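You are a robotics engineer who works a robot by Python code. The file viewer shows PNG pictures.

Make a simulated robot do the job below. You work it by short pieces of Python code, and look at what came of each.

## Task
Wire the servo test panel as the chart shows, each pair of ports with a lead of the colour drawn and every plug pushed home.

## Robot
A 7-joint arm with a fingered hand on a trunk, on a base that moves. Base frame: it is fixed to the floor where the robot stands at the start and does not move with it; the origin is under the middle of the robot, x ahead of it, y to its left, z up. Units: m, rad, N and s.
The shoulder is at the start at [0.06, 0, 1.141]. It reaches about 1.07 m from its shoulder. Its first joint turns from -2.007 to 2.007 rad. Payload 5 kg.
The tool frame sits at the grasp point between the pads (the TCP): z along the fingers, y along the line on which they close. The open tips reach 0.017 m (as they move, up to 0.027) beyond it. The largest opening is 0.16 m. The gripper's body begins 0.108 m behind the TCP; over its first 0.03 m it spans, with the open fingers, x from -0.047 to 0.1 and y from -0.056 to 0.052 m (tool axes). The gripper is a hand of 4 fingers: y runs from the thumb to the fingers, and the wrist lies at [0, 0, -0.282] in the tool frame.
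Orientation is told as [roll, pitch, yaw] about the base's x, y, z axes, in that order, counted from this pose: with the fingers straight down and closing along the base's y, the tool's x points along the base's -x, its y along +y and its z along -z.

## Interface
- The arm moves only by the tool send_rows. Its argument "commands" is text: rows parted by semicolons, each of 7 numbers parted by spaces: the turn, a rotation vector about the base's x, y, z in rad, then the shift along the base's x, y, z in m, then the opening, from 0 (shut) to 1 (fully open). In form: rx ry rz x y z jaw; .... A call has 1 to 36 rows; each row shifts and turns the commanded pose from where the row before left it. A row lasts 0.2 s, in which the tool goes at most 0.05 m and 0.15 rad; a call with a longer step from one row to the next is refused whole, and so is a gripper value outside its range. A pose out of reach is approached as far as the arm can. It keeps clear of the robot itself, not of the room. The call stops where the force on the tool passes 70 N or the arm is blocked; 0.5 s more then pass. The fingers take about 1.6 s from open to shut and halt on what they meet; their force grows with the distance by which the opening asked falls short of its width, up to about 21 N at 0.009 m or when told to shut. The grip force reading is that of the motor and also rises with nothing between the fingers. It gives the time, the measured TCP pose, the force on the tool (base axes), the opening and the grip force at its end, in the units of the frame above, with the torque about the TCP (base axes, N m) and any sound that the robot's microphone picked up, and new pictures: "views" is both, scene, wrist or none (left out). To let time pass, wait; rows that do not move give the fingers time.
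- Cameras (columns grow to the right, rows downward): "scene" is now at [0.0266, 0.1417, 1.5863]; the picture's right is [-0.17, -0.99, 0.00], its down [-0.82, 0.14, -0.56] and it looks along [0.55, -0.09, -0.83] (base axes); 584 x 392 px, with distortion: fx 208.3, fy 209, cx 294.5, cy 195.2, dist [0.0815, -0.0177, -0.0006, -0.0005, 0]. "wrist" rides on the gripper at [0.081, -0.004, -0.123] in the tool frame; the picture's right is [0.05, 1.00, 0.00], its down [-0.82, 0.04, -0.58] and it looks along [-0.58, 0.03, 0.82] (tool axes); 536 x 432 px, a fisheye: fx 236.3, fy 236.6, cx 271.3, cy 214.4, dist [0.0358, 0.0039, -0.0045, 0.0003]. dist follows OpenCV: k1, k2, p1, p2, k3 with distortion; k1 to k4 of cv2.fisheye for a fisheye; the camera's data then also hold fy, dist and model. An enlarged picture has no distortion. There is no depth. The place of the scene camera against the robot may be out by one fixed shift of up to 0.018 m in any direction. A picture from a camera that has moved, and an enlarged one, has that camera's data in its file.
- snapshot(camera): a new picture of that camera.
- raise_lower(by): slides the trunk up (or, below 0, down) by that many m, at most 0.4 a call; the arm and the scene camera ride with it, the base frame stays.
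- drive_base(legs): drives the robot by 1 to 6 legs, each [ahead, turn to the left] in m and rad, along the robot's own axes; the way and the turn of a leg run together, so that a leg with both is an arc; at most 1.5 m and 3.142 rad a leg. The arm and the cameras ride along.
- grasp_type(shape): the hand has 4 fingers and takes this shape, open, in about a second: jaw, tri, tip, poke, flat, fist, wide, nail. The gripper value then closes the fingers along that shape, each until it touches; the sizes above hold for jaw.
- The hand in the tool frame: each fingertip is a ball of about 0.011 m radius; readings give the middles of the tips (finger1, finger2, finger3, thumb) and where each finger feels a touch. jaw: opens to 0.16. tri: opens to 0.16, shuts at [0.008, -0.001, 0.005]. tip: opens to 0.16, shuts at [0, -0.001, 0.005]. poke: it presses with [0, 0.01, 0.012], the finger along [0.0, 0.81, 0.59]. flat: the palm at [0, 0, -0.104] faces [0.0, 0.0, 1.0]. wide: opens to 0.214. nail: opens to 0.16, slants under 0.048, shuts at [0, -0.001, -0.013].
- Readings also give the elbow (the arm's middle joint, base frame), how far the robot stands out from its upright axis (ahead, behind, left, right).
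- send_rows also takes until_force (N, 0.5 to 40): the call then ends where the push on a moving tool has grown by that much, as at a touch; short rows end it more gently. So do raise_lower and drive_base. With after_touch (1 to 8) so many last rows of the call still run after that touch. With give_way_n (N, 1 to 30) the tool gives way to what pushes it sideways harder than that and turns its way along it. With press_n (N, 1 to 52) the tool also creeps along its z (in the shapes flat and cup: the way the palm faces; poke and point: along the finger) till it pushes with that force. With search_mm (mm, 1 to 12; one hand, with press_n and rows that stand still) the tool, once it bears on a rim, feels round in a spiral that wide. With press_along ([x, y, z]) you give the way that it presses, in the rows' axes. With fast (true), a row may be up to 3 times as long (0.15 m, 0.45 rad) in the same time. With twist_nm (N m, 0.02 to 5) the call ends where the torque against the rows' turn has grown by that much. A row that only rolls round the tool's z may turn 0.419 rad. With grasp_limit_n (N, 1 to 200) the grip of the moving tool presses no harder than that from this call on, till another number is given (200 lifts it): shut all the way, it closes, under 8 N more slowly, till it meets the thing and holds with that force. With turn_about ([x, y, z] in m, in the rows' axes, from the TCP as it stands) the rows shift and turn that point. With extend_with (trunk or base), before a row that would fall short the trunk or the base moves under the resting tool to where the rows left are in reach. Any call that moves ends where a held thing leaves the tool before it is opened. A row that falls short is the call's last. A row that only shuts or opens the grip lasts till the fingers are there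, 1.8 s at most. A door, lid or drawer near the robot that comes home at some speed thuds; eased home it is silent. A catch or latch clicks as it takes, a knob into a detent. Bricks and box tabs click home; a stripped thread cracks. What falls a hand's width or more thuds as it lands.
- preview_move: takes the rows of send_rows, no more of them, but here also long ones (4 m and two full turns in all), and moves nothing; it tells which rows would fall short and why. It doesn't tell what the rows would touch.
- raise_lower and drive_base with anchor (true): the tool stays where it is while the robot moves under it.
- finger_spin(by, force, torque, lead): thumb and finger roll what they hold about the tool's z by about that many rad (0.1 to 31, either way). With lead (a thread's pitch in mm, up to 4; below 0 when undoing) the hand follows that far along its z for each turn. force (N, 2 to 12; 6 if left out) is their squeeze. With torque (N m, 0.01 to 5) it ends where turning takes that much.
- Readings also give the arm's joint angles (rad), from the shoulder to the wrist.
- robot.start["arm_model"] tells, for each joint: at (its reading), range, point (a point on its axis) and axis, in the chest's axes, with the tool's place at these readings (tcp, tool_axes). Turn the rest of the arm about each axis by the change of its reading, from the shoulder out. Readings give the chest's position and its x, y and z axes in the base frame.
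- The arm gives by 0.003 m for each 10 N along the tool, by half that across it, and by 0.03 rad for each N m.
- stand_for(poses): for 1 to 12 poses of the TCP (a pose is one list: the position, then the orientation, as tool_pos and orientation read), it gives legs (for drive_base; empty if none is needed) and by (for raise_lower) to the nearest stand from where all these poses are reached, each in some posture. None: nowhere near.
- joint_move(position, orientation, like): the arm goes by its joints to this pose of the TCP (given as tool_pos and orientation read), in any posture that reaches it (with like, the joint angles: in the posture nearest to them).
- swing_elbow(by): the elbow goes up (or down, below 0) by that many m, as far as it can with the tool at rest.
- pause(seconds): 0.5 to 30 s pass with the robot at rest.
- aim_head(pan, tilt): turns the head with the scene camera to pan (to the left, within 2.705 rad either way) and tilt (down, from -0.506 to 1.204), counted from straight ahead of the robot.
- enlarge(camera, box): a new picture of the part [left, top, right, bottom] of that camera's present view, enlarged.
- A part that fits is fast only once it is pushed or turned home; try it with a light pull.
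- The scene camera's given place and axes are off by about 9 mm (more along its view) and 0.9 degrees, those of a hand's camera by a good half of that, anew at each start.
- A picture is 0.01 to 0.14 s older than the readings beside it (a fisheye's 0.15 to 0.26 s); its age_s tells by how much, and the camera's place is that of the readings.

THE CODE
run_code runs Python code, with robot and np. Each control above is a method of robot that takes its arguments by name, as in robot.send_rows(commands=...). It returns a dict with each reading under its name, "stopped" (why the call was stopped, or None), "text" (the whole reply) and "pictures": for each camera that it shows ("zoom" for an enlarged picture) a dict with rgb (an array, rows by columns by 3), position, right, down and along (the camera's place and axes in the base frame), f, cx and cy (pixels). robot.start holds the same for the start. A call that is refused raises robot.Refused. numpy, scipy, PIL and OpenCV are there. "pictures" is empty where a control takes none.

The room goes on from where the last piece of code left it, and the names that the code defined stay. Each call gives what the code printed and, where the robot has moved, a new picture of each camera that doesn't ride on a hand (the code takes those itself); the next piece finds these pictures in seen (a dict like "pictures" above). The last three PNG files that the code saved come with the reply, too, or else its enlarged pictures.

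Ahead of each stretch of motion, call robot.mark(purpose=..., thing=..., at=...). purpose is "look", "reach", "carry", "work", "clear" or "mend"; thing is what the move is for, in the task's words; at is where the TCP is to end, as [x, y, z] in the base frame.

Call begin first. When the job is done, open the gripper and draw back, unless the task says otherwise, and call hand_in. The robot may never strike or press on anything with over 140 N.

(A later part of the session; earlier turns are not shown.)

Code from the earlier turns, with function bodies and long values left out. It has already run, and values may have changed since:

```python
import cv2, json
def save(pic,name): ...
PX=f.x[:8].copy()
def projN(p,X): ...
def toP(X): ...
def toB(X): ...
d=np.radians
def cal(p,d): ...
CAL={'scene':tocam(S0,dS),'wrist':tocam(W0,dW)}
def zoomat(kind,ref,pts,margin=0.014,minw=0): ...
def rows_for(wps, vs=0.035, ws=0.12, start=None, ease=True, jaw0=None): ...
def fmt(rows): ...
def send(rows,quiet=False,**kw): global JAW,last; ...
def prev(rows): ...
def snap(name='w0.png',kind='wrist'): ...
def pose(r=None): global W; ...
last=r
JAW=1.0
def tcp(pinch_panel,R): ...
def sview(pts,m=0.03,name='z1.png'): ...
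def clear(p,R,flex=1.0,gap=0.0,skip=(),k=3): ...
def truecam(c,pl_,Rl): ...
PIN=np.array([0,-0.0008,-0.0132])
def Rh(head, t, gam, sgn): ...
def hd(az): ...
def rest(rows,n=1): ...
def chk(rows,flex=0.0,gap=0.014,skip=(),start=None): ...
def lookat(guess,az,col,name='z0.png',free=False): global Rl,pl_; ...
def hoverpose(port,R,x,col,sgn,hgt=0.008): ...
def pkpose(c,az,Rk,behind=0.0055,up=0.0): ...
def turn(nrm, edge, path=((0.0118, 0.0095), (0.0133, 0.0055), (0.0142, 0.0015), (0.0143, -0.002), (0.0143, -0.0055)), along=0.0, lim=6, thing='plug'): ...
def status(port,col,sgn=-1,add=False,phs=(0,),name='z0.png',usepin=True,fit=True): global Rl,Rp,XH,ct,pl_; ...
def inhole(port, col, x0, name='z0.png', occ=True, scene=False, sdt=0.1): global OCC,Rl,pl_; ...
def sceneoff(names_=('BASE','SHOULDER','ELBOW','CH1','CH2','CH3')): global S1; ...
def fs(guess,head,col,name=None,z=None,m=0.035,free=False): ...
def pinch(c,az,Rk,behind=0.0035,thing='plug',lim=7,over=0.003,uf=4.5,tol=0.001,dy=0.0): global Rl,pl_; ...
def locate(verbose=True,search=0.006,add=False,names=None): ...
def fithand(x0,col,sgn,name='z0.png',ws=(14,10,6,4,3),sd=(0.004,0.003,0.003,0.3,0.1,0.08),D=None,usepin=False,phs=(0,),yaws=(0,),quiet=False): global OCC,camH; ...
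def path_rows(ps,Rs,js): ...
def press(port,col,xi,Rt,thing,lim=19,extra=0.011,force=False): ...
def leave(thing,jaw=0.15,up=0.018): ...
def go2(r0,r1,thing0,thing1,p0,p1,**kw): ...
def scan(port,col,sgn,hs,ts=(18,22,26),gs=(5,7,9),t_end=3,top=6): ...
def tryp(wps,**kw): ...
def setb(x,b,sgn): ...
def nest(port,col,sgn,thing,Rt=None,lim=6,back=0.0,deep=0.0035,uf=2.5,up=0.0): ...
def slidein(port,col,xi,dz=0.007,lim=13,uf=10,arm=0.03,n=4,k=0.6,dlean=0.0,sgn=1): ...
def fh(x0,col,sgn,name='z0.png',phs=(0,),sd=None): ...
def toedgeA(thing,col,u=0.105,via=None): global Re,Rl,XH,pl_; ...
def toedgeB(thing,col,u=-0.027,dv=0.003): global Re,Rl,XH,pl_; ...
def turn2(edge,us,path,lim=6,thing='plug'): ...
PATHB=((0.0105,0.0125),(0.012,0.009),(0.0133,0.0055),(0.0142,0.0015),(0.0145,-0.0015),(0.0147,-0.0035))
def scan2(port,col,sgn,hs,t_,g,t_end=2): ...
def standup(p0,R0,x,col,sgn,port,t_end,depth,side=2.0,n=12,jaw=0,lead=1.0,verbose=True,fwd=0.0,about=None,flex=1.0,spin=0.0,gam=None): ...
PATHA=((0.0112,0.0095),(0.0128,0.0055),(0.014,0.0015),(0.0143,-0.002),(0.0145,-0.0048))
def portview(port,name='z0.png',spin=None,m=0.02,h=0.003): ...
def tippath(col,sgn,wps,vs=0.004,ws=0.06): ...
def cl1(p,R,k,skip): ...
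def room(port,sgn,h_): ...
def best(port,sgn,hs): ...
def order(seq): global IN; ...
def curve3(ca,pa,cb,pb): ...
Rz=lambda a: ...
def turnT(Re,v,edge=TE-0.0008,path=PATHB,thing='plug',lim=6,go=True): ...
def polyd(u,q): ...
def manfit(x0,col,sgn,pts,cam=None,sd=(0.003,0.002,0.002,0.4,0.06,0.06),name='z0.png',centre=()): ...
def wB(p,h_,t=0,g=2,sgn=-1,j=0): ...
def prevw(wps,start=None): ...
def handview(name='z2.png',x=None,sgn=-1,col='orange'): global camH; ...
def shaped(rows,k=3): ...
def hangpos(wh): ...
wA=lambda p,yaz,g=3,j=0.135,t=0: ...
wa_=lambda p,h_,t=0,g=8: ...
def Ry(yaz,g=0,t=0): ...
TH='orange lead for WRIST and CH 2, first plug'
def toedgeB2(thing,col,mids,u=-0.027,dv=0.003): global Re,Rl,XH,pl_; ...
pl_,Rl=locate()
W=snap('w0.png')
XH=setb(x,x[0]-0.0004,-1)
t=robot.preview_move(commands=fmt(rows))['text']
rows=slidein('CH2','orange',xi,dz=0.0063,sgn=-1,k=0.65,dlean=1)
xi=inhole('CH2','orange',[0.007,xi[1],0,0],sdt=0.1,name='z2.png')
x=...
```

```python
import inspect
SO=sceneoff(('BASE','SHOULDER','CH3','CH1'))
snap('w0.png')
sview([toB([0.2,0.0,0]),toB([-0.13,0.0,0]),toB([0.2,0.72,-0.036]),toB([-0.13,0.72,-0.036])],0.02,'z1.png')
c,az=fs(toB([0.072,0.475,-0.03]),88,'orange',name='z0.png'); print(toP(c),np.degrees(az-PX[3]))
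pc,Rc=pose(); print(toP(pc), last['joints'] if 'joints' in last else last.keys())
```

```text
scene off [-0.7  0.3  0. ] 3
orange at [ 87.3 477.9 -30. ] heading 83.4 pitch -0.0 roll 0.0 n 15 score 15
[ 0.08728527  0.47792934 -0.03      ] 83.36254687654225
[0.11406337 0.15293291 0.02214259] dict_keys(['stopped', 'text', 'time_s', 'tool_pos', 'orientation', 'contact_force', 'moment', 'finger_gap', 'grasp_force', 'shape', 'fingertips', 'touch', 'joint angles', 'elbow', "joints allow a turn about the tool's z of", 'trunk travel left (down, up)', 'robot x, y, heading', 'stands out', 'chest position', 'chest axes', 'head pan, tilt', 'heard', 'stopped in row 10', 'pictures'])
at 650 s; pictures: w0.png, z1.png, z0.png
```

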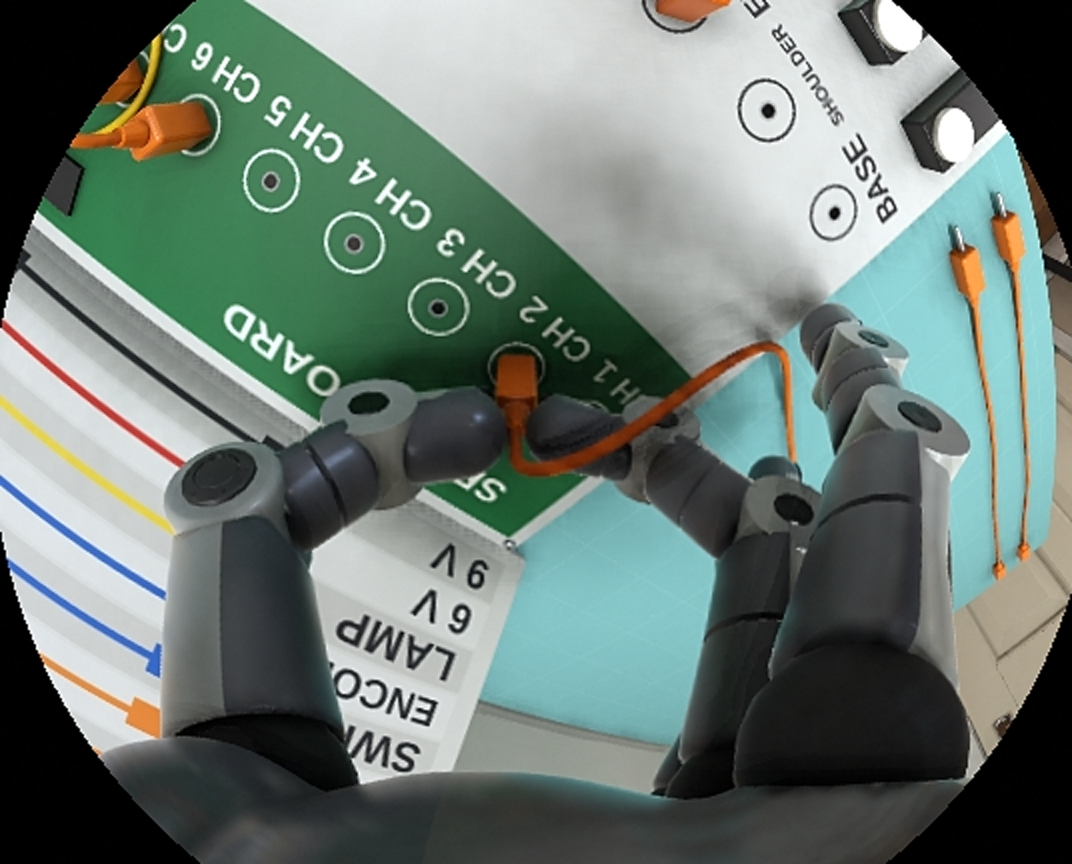

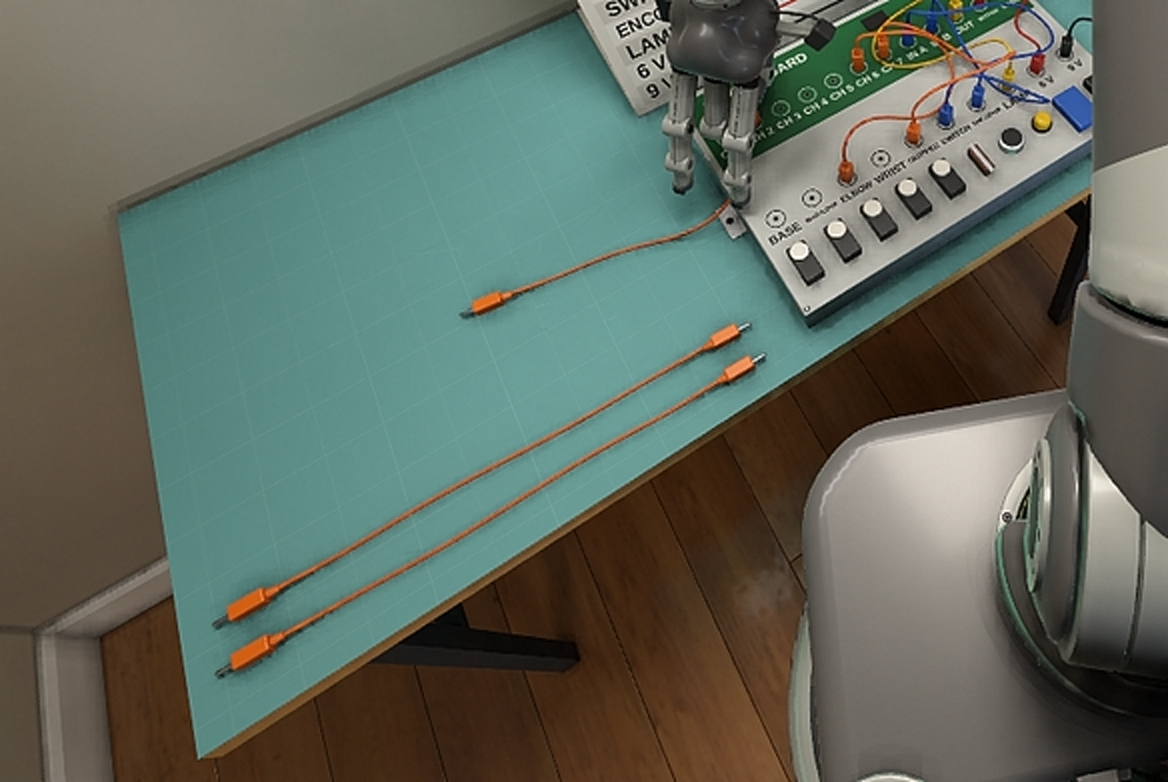

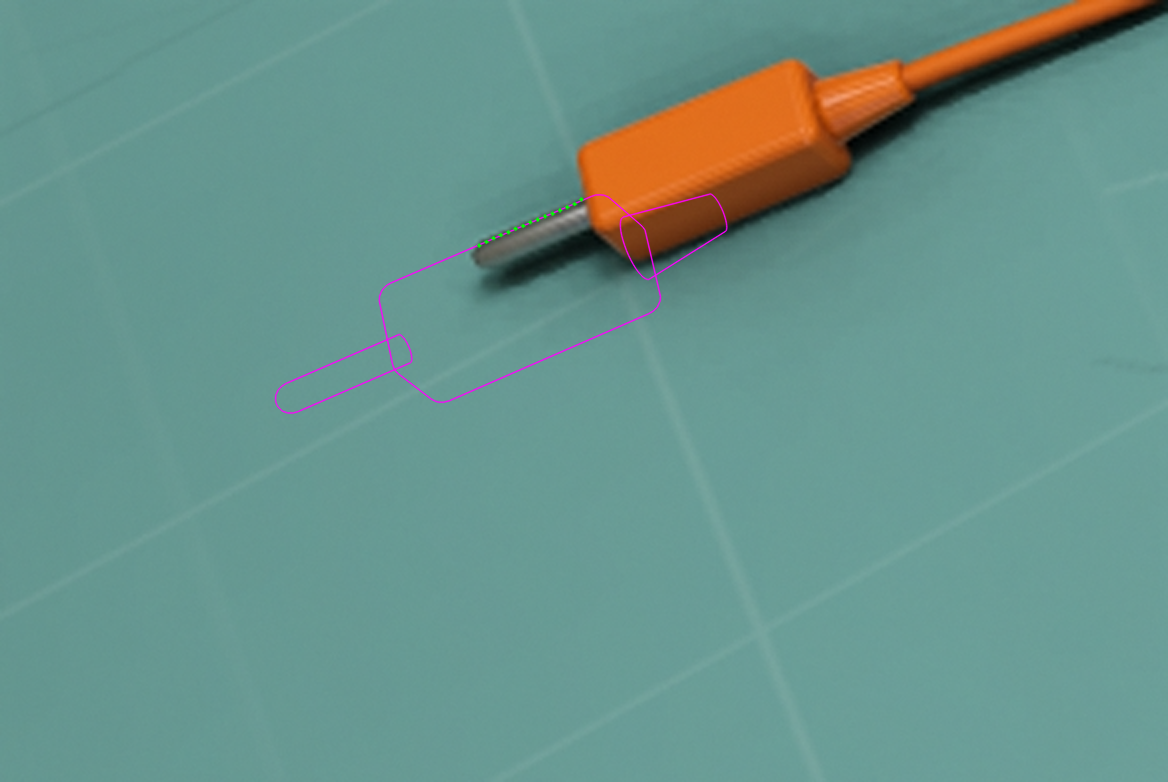

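```python
c,az=fs(toB([0.097,0.456,-0.03]),85,'orange',name='z0.png'); print(toP(c),np.degrees(az-PX[3]))
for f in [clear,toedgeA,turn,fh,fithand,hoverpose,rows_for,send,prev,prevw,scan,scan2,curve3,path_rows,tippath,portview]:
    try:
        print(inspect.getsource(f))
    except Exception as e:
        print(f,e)
print(PATHA,PATHB,JAW)
```

```text
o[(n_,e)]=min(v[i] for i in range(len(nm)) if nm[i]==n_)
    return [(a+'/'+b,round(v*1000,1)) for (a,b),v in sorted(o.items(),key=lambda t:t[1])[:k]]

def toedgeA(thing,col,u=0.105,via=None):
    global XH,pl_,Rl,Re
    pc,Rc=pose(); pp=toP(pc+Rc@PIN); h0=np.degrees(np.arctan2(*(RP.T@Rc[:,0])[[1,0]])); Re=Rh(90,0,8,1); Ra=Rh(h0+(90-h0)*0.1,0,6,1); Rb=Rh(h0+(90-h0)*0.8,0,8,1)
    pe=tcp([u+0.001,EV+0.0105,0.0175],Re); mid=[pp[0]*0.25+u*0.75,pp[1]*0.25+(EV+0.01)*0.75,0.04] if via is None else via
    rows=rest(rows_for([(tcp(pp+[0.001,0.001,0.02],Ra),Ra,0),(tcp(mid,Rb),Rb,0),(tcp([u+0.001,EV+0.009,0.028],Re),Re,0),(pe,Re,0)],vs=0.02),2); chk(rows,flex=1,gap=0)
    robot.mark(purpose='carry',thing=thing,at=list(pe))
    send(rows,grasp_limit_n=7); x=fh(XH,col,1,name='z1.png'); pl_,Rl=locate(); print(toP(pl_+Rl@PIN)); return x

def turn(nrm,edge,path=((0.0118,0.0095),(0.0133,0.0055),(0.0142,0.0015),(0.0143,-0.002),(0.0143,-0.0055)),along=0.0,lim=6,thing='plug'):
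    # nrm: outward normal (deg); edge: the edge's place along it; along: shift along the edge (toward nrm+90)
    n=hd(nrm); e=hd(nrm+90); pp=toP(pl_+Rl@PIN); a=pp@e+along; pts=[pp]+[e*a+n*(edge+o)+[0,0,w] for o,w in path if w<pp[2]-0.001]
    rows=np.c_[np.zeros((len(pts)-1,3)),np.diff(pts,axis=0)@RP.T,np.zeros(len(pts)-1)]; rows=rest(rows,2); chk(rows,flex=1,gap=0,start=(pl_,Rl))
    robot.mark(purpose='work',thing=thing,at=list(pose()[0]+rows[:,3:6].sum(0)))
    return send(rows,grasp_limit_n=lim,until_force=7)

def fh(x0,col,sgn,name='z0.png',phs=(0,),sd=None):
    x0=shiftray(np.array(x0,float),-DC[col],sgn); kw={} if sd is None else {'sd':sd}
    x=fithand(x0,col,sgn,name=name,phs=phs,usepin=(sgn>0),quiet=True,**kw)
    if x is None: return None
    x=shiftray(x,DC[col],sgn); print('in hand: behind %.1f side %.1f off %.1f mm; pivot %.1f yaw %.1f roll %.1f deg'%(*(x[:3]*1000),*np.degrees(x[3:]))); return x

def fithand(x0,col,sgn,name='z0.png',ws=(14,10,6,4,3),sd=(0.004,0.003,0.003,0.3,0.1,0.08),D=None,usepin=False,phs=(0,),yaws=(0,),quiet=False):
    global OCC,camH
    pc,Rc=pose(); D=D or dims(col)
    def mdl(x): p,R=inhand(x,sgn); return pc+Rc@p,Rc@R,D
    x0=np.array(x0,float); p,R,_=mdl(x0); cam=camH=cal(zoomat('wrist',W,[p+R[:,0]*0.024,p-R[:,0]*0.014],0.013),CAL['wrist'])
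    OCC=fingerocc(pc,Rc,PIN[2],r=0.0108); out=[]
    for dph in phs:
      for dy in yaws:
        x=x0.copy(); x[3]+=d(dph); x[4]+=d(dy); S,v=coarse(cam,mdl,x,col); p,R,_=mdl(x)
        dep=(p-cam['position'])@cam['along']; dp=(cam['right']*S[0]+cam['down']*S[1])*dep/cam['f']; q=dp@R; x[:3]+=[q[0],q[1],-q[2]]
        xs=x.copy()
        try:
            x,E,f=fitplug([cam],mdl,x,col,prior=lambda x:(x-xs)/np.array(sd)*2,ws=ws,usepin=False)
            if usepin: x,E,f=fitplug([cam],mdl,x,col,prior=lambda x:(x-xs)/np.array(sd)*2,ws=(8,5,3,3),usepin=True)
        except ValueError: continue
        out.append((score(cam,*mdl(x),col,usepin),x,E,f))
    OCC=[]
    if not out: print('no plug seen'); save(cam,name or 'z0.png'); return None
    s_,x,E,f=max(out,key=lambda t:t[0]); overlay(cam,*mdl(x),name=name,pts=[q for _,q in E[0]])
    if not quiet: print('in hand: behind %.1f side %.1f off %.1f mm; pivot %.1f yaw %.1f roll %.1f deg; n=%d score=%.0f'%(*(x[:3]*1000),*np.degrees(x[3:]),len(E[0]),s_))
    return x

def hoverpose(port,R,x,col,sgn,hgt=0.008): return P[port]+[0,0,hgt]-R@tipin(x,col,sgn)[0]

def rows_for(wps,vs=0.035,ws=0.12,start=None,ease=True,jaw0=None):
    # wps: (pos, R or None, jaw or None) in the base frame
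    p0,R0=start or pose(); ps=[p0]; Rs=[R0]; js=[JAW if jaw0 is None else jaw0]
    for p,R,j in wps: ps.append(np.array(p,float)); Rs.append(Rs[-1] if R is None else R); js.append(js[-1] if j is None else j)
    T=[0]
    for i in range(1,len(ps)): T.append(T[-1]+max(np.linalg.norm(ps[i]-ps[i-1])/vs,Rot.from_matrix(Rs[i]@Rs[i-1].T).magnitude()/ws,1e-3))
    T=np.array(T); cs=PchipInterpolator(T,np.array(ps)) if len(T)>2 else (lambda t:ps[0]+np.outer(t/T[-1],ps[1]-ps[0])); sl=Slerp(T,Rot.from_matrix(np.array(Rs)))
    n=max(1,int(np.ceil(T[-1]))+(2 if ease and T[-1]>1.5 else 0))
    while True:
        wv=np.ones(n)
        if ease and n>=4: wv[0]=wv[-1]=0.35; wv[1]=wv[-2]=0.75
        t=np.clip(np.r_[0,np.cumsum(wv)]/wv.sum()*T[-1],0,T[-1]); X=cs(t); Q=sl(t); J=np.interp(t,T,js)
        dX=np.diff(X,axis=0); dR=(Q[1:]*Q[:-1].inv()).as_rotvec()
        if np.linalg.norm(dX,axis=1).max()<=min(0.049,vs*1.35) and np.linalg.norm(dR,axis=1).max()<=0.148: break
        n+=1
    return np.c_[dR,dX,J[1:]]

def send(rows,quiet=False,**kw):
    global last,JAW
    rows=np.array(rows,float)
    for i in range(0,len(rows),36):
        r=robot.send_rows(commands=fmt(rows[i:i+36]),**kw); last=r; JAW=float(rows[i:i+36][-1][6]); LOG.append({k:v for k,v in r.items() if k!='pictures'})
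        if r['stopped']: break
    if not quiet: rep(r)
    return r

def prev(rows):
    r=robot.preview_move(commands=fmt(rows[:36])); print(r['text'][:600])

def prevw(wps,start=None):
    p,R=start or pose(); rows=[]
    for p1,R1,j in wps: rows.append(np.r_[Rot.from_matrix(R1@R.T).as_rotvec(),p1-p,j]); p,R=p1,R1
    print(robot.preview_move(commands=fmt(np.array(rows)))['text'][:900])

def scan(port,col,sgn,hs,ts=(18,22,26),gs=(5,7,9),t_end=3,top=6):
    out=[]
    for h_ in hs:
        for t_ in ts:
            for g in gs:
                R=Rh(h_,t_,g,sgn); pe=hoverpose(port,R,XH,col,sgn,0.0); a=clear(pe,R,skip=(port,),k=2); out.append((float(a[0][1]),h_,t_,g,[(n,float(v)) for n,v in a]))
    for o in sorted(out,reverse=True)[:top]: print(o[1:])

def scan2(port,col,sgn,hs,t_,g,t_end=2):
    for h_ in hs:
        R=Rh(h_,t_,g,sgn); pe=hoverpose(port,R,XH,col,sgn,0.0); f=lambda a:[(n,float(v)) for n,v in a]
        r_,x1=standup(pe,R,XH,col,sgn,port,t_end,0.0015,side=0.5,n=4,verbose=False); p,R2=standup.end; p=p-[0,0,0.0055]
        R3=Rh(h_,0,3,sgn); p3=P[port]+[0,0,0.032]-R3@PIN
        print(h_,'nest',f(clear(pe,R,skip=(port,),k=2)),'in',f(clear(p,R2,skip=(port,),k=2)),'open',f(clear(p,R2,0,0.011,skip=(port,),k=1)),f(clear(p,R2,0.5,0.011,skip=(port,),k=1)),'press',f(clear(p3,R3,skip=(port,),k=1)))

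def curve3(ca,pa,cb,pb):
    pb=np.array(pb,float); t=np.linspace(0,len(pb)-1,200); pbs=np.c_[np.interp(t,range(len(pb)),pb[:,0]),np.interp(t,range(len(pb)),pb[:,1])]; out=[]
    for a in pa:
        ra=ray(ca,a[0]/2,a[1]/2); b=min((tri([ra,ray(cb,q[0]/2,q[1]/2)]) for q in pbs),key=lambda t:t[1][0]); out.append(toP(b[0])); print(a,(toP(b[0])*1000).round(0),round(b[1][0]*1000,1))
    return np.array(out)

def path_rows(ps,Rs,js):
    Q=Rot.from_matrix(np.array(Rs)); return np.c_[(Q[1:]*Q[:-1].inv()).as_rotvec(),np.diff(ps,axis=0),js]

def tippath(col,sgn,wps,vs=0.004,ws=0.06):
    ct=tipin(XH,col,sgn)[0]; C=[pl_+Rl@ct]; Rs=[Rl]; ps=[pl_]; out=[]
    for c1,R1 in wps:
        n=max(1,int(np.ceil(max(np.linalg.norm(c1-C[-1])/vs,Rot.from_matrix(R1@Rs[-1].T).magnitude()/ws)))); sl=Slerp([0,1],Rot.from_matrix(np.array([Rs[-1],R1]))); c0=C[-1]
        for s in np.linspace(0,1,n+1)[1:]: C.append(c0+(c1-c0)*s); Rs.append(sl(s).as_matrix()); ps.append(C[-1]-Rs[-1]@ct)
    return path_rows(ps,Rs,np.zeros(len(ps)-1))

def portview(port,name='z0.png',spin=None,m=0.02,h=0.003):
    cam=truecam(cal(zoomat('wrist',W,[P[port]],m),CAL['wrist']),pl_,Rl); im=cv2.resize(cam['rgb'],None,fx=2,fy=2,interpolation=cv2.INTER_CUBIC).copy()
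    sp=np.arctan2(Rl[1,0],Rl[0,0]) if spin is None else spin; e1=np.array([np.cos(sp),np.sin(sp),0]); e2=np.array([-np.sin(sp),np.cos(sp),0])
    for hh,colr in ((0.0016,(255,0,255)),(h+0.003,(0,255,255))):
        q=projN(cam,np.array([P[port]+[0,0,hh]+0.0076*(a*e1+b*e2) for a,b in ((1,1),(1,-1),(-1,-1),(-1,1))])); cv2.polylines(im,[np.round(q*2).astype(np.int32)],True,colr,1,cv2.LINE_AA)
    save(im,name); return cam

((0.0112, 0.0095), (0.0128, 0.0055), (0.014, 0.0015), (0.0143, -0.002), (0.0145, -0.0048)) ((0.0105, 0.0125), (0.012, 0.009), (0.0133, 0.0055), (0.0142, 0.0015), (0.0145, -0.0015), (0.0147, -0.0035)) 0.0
at 650 s; pictures: z0.png
```

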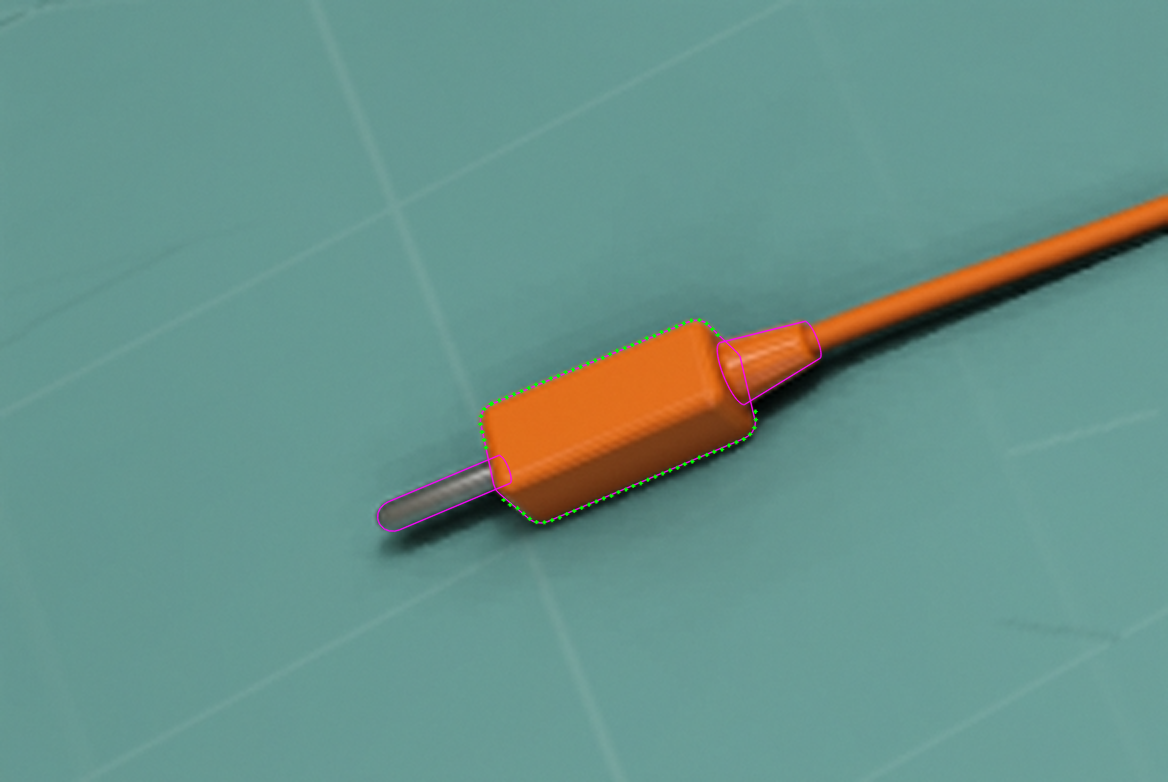

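```python
print(toP(c),np.degrees(az-PX[3]))
print(last['joint angles'])
```

```text
[ 0.09131065  0.45403572 -0.03      ] 82.62917443772167
[0.295, 0.859, 0.939, 1.852, -1.105, 1.075, -1.96]
at 650 s; pictures: none, as the robot has not moved
```

```python
TH0=TH; TH='orange lead for WRIST and CH 2, second plug'
r0,p0,Rc=leave('',0.15)
head=np.degrees(az-PX[3]); Rk=Rh(head,0,3,1); pk=pkpose(c,az,Rk,0.004,0.016)
print(toP(p0+Rc@PIN))
r1=tryp([wA([0.126,0.166,0.075],130),wA([0.122,0.2,0.125],122),wA([0.105,0.33,0.115],60),wA([0.092,0.44,0.045],0),(pk,Rk,0.135)],start=(p0,Rc),jaw0=0.15,ws=0.135); chk(r1,flex=0,gap=0.012,start=(p0,Rc))
```

```text
[0.11503829 0.15181704 0.05786353]
24 every row is in reach

n 24 clear [('nail/table', 14.3), ('nail/CH2', 25.9), ('nail/table', 28.1)] end nail/table 14.3
at 650 s; pictures: scene
```

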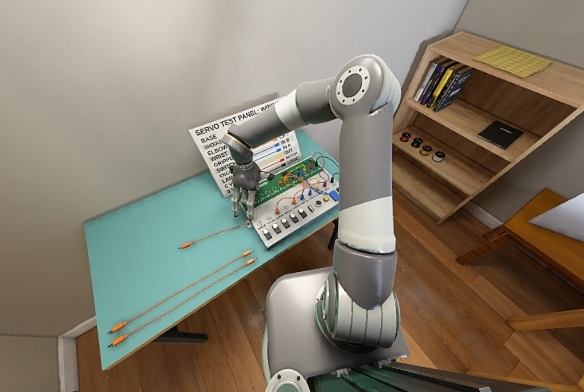

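```python
go2(r0,r1,TH0,TH,p0,pk)
c,az,_,_=lookat(c,az,'orange'); snap('w0.png')
```

```text
stop:  | t 656.7 TCP [ 0.0926  0.4482 -0.0251] F [ 0.1 -0.  -0.5] M [ 0.   -0.03  0.02] gap 0.0212 grip 0.1 q [-0.62  0.83  0.49  1.7  -0.83  0.84  0.92]
   mean force: [0.28, 0.26, -0.34]
rings 3 shift [ 0.5  0.6 -0.7] rot [ 1.2 -0.1 -0. ] rms 0.27
orange at [ 90.8 453.9 -30. ] heading 82.8 pitch 0.0 roll 0.0 n 141 score 133
at 657 s; pictures: scene, z0.png, w0.png
```

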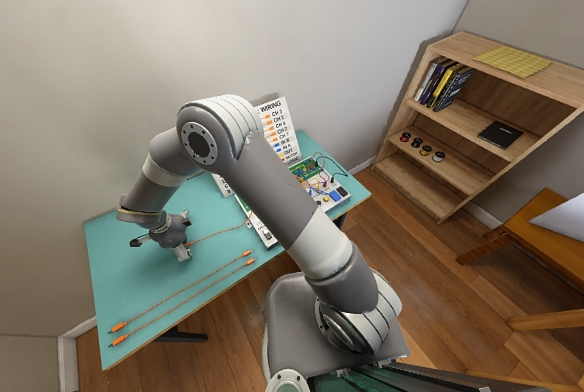

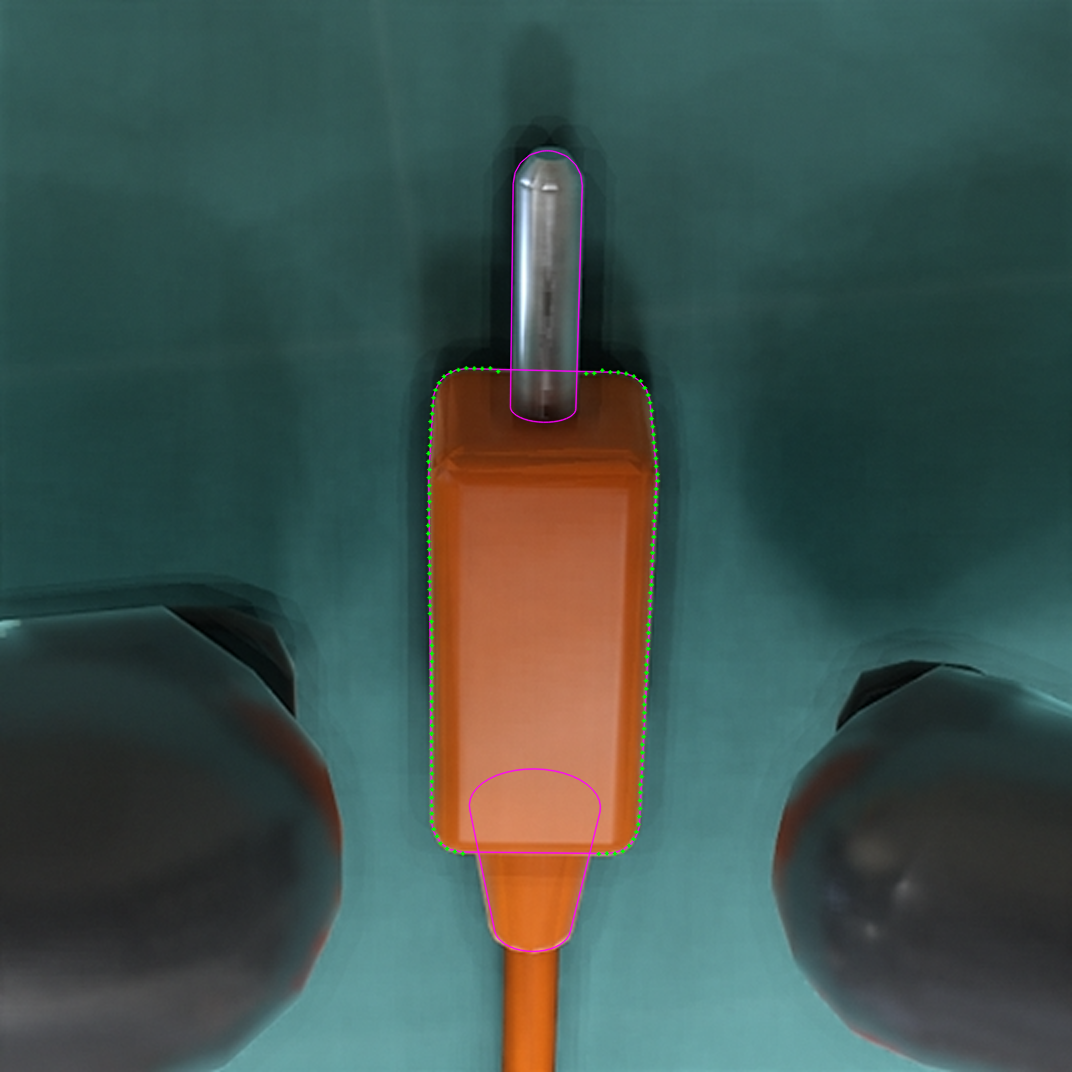

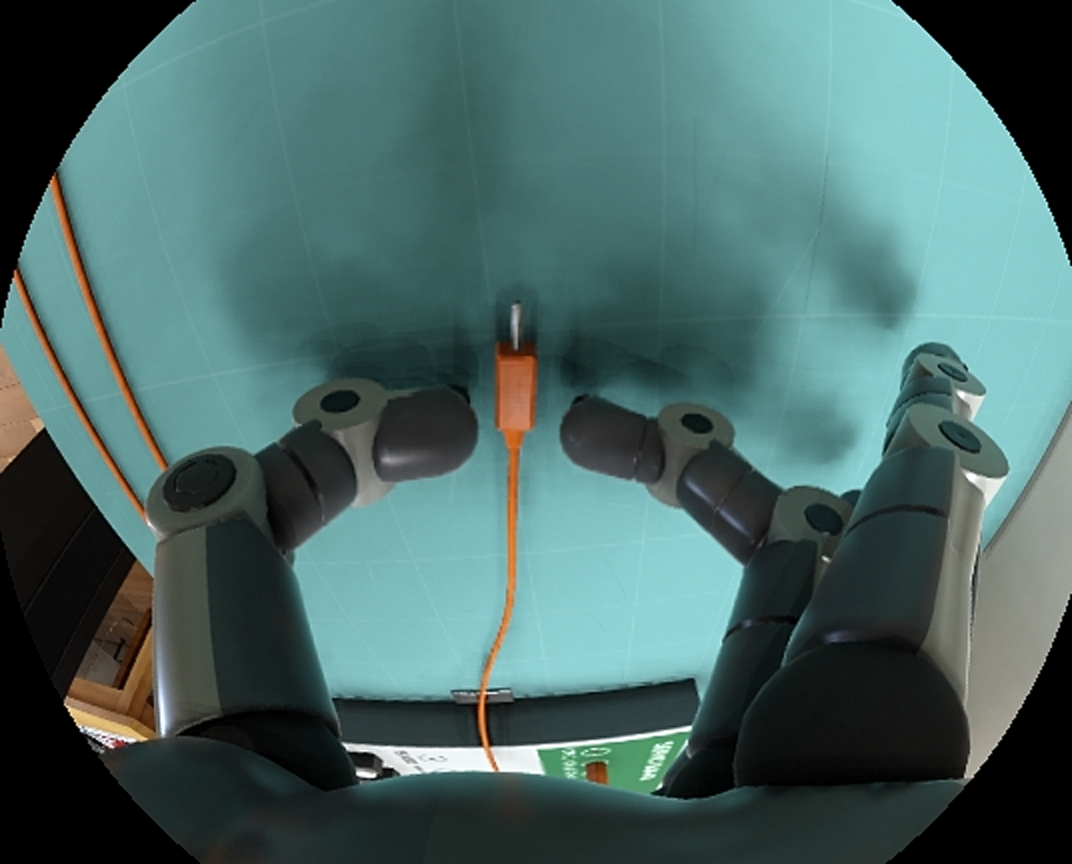

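```python
Rk=Rh(np.degrees(az-PX[3]),0,3,1)
ok=pinch(c,az,Rk,0.0042,TH)
if ok:
    XH=fh([0.004,0,0.005,0,0,0],'orange',1); snap('w0.png')
    S1=robot.snapshot(camera='scene')['pictures']['scene']; sview([toB([0.2,0.05,0.05]),toB([-0.1,0.05,0]),toB([0.2,0.48,-0.036]),toB([-0.1,0.48,-0.036])],0.01,'z1.png')
```

```text
stop: stopped in row 7: the force on the tool changed by as much as was aske | t 658.8 TCP [ 0.0911  0.4494 -0.0365] F [0.1 0.6 1.2] M [ 0.04  0.05 -0.02] gap 0.0212 grip 0.0 q [-0.63  0.85  0.48  1.71 -0.83  0.81  0.93]
   touch: [-, -, -, [0.0006, -0.0238, -0.0022]]
above the aim by 0.4 mm
stop:  | t 660.9 TCP [ 0.0918  0.4484 -0.0374] F [ 1.6 -0.4  4.5] M [-0.1  -0.51 -0.03] gap 0.0079 grip 6.5 q [-0.64  0.84  0.46  1.72 -0.84  0.8   0.95]
   touch: [[0.0296, 0.1078, 0.0073], [0.001, 0.0035, -0.0118], [-0.0306, 0.1062, 0.0069], [0.0001, -0.0087, -0.0136]]
in hand: behind 5.1 side 0.8 off 4.1 mm; pivot -1.3 yaw -0.2 roll 3.1 deg
at 661 s; pictures: scene, z0.png, w0.png, z1.png
```

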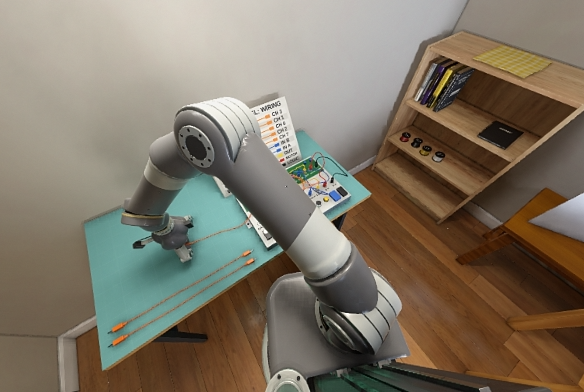

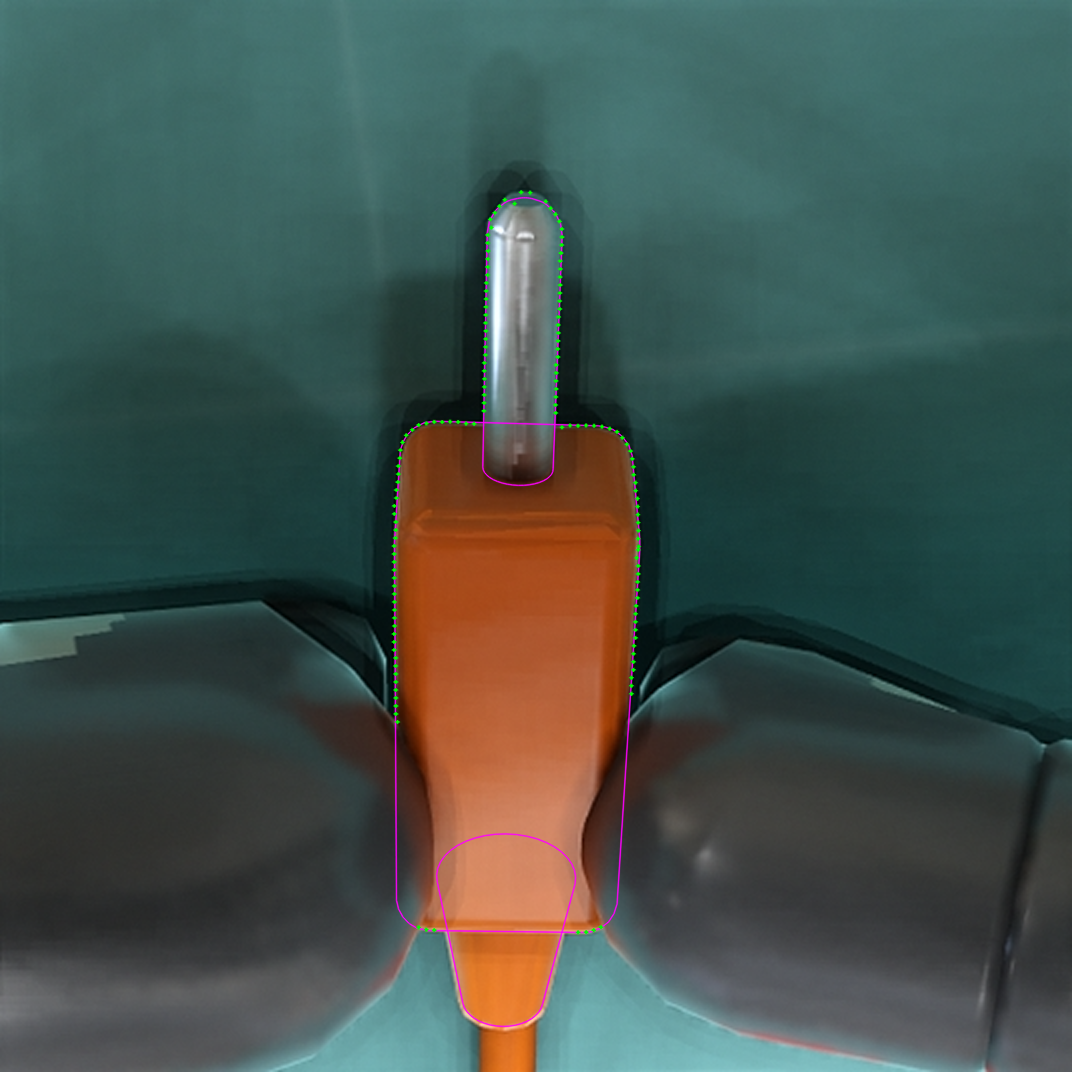

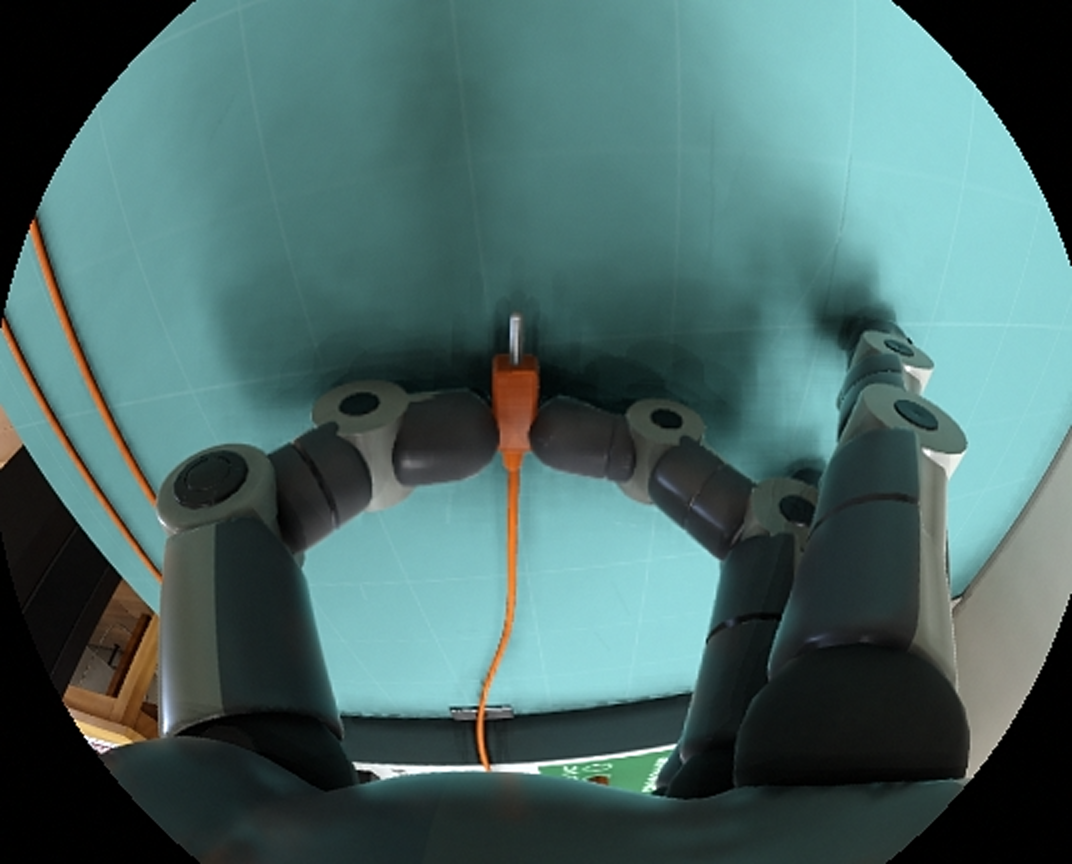

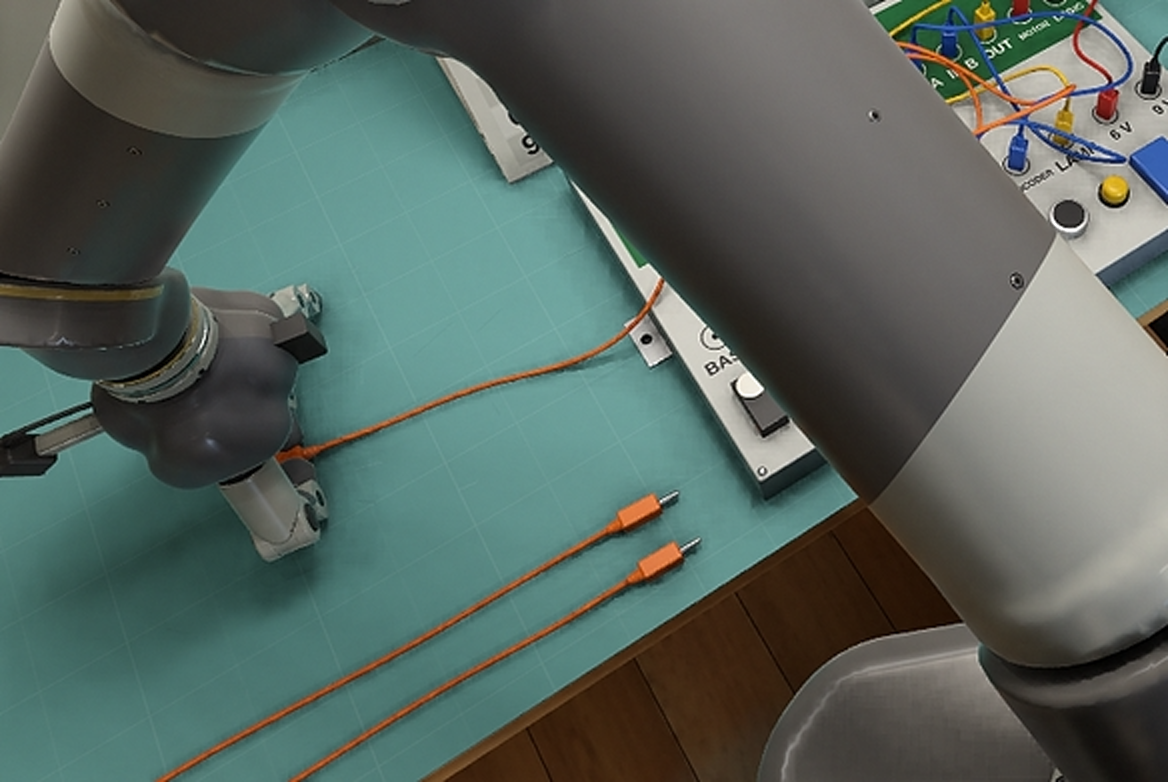

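```python
for v in (0.115,0.125,0.135,0.145):
  for g in (6,8,10):
    Re=Rh(180,0,g,1); print(v,g,[(a,float(b)) for a,b in clear(tcp([-0.103-0.0145,v,-0.0048],Re),Re,k=4)])
```

```text
0.115 6 [('outer-1/panel', -11.3), ('outer-1/parts', -2.0), ('thumb/panel', 0.9), ('finger/panel', 3.5)]
0.115 8 [('outer-1/panel', -11.4), ('outer-1/parts', -2.1), ('thumb/panel', 0.9), ('finger/panel', 3.5)]
0.115 10 [('outer-1/panel', -9.4), ('outer-1/parts', -1.3), ('thumb/panel', 0.9), ('finger/panel', 3.5)]
0.125 6 [('outer-1/panel', -3.7), ('thumb/panel', 0.9), ('finger/panel', 3.5), ('outer-1/parts', 5.5)]
0.125 8 [('outer-1/panel', -2.6), ('thumb/panel', 0.9), ('finger/panel', 3.5), ('outer-1/parts', 6.5)]
0.125 10 [('outer-1/panel', -1.4), ('thumb/panel', 0.9), ('finger/panel', 3.5), ('nail/panel', 7.0)]
0.135 6 [('thumb/panel', 0.9), ('finger/panel', 3.5), ('outer-1/panel', 5.8), ('nail/panel', 7.0)]
0.135 8 [('thumb/panel', 0.9), ('finger/panel', 3.5), ('outer-1/panel', 6.5), ('nail/panel', 7.0)]
0.135 10 [('thumb/panel', 0.9), ('finger/panel', 3.5), ('nail/panel', 7.0), ('outer-1/panel', 7.3)]
0.145 6 [('thumb/panel', 0.9), ('finger/panel', 3.5), ('nail/panel', 7.0), ('outer-1/table', 13.2)]
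0.145 8 [('thumb/panel', 0.9), ('finger/panel', 3.5), ('nail/panel', 7.0), ('outer-1/panel', 15.6)]
0.145 10 [('thumb/panel', 0.9), ('finger/panel', 3.5), ('nail/panel', 7.0), ('nail/table', 16.3)]
at 661 s; pictures: none, as the robot has not moved
```

```python
EU=0.103
pc,Rc=pose(); pp=toP(pc+Rc@PIN); Re=Rh(180,0,8,1); pe=tcp([-EU-0.0105,0.14,0.019],Re)
wps=[wa_(pp+[0,0,0.02],84,0,6),wa_([0.065,0.38,0.07],108),wa_([-0.02,0.23,0.1],152),wa_([-0.095,0.148,0.055],178),wa_([-EU-0.009,0.14,0.03],180),(pe,Re,0)]
rows=tryp(wps,vs=0.024,ws=0.1); chk(rows,flex=1,gap=0)
robot.preview_move(commands=fmt(rows[:36]))['text']
```

```text
24 every row is in reach

n 24 clear [('outer-1/table', 1.3), ('nail/panel', 5.7), ('nail/panel', 13.2)] end nail/panel 5.7
at 661 s; pictures: scene
```

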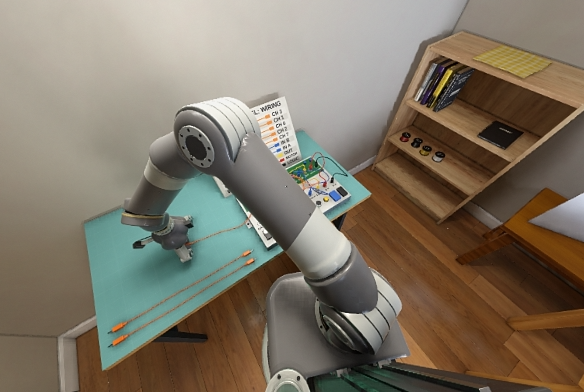

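```python
robot.mark(purpose='carry',thing=TH,at=list(pe))
send(rows,grasp_limit_n=7); XH=fh(XH,'orange',1,name='z1.png'); pl_,Rl=locate(); print(toP(pl_+Rl@PIN)); snap('w0.png')
cam=truecam(cal(zoomat('wrist',W,[toB([-EU,0.09,0]),toB([-EU,0.21,0]),toB([-EU,0.15,-0.036])],0.01),CAL['wrist']),pl_,Rl)
im=cv2.resize(cam['rgb'],None,fx=2,fy=2,interpolation=cv2.INTER_CUBIC).copy()
for v in np.arange(0.06,0.211,0.005):
    q=projN(cam,np.array([toB([-EU,v,0])]))[0]; cv2.circle(im,tuple(np.round(q*2).astype(int)),1,(255,0,255),-1)
save(im,'z0.png')
```

```text
stop:  | t 666.0 TCP [-0.1137  0.1396  0.0023] F [0.8 0.2 0.4] M [-0.01  0.    0.04] gap 0.0079 grip 7.3 q [ 0.66  0.5   1.    2.56 -0.91  0.5  -1.11]
   mean force: [0.17, 0.18, 0.33] | touch: [-, [-0.0007, 0.0042, -0.0125], -, [0.0006, -0.0082, -0.0137]]
in hand: behind 4.8 side 0.8 off 4.7 mm; pivot 2.0 yaw 0.7 roll 2.5 deg
rings 12 shift [-2.4 -0.9  0.3] rot [ 1.8 -2.2  0. ] rms 0.44
[-0.11408746  0.13657231  0.01490937]
at 666 s; pictures: scene, z1.png, w0.png, z0.png
```

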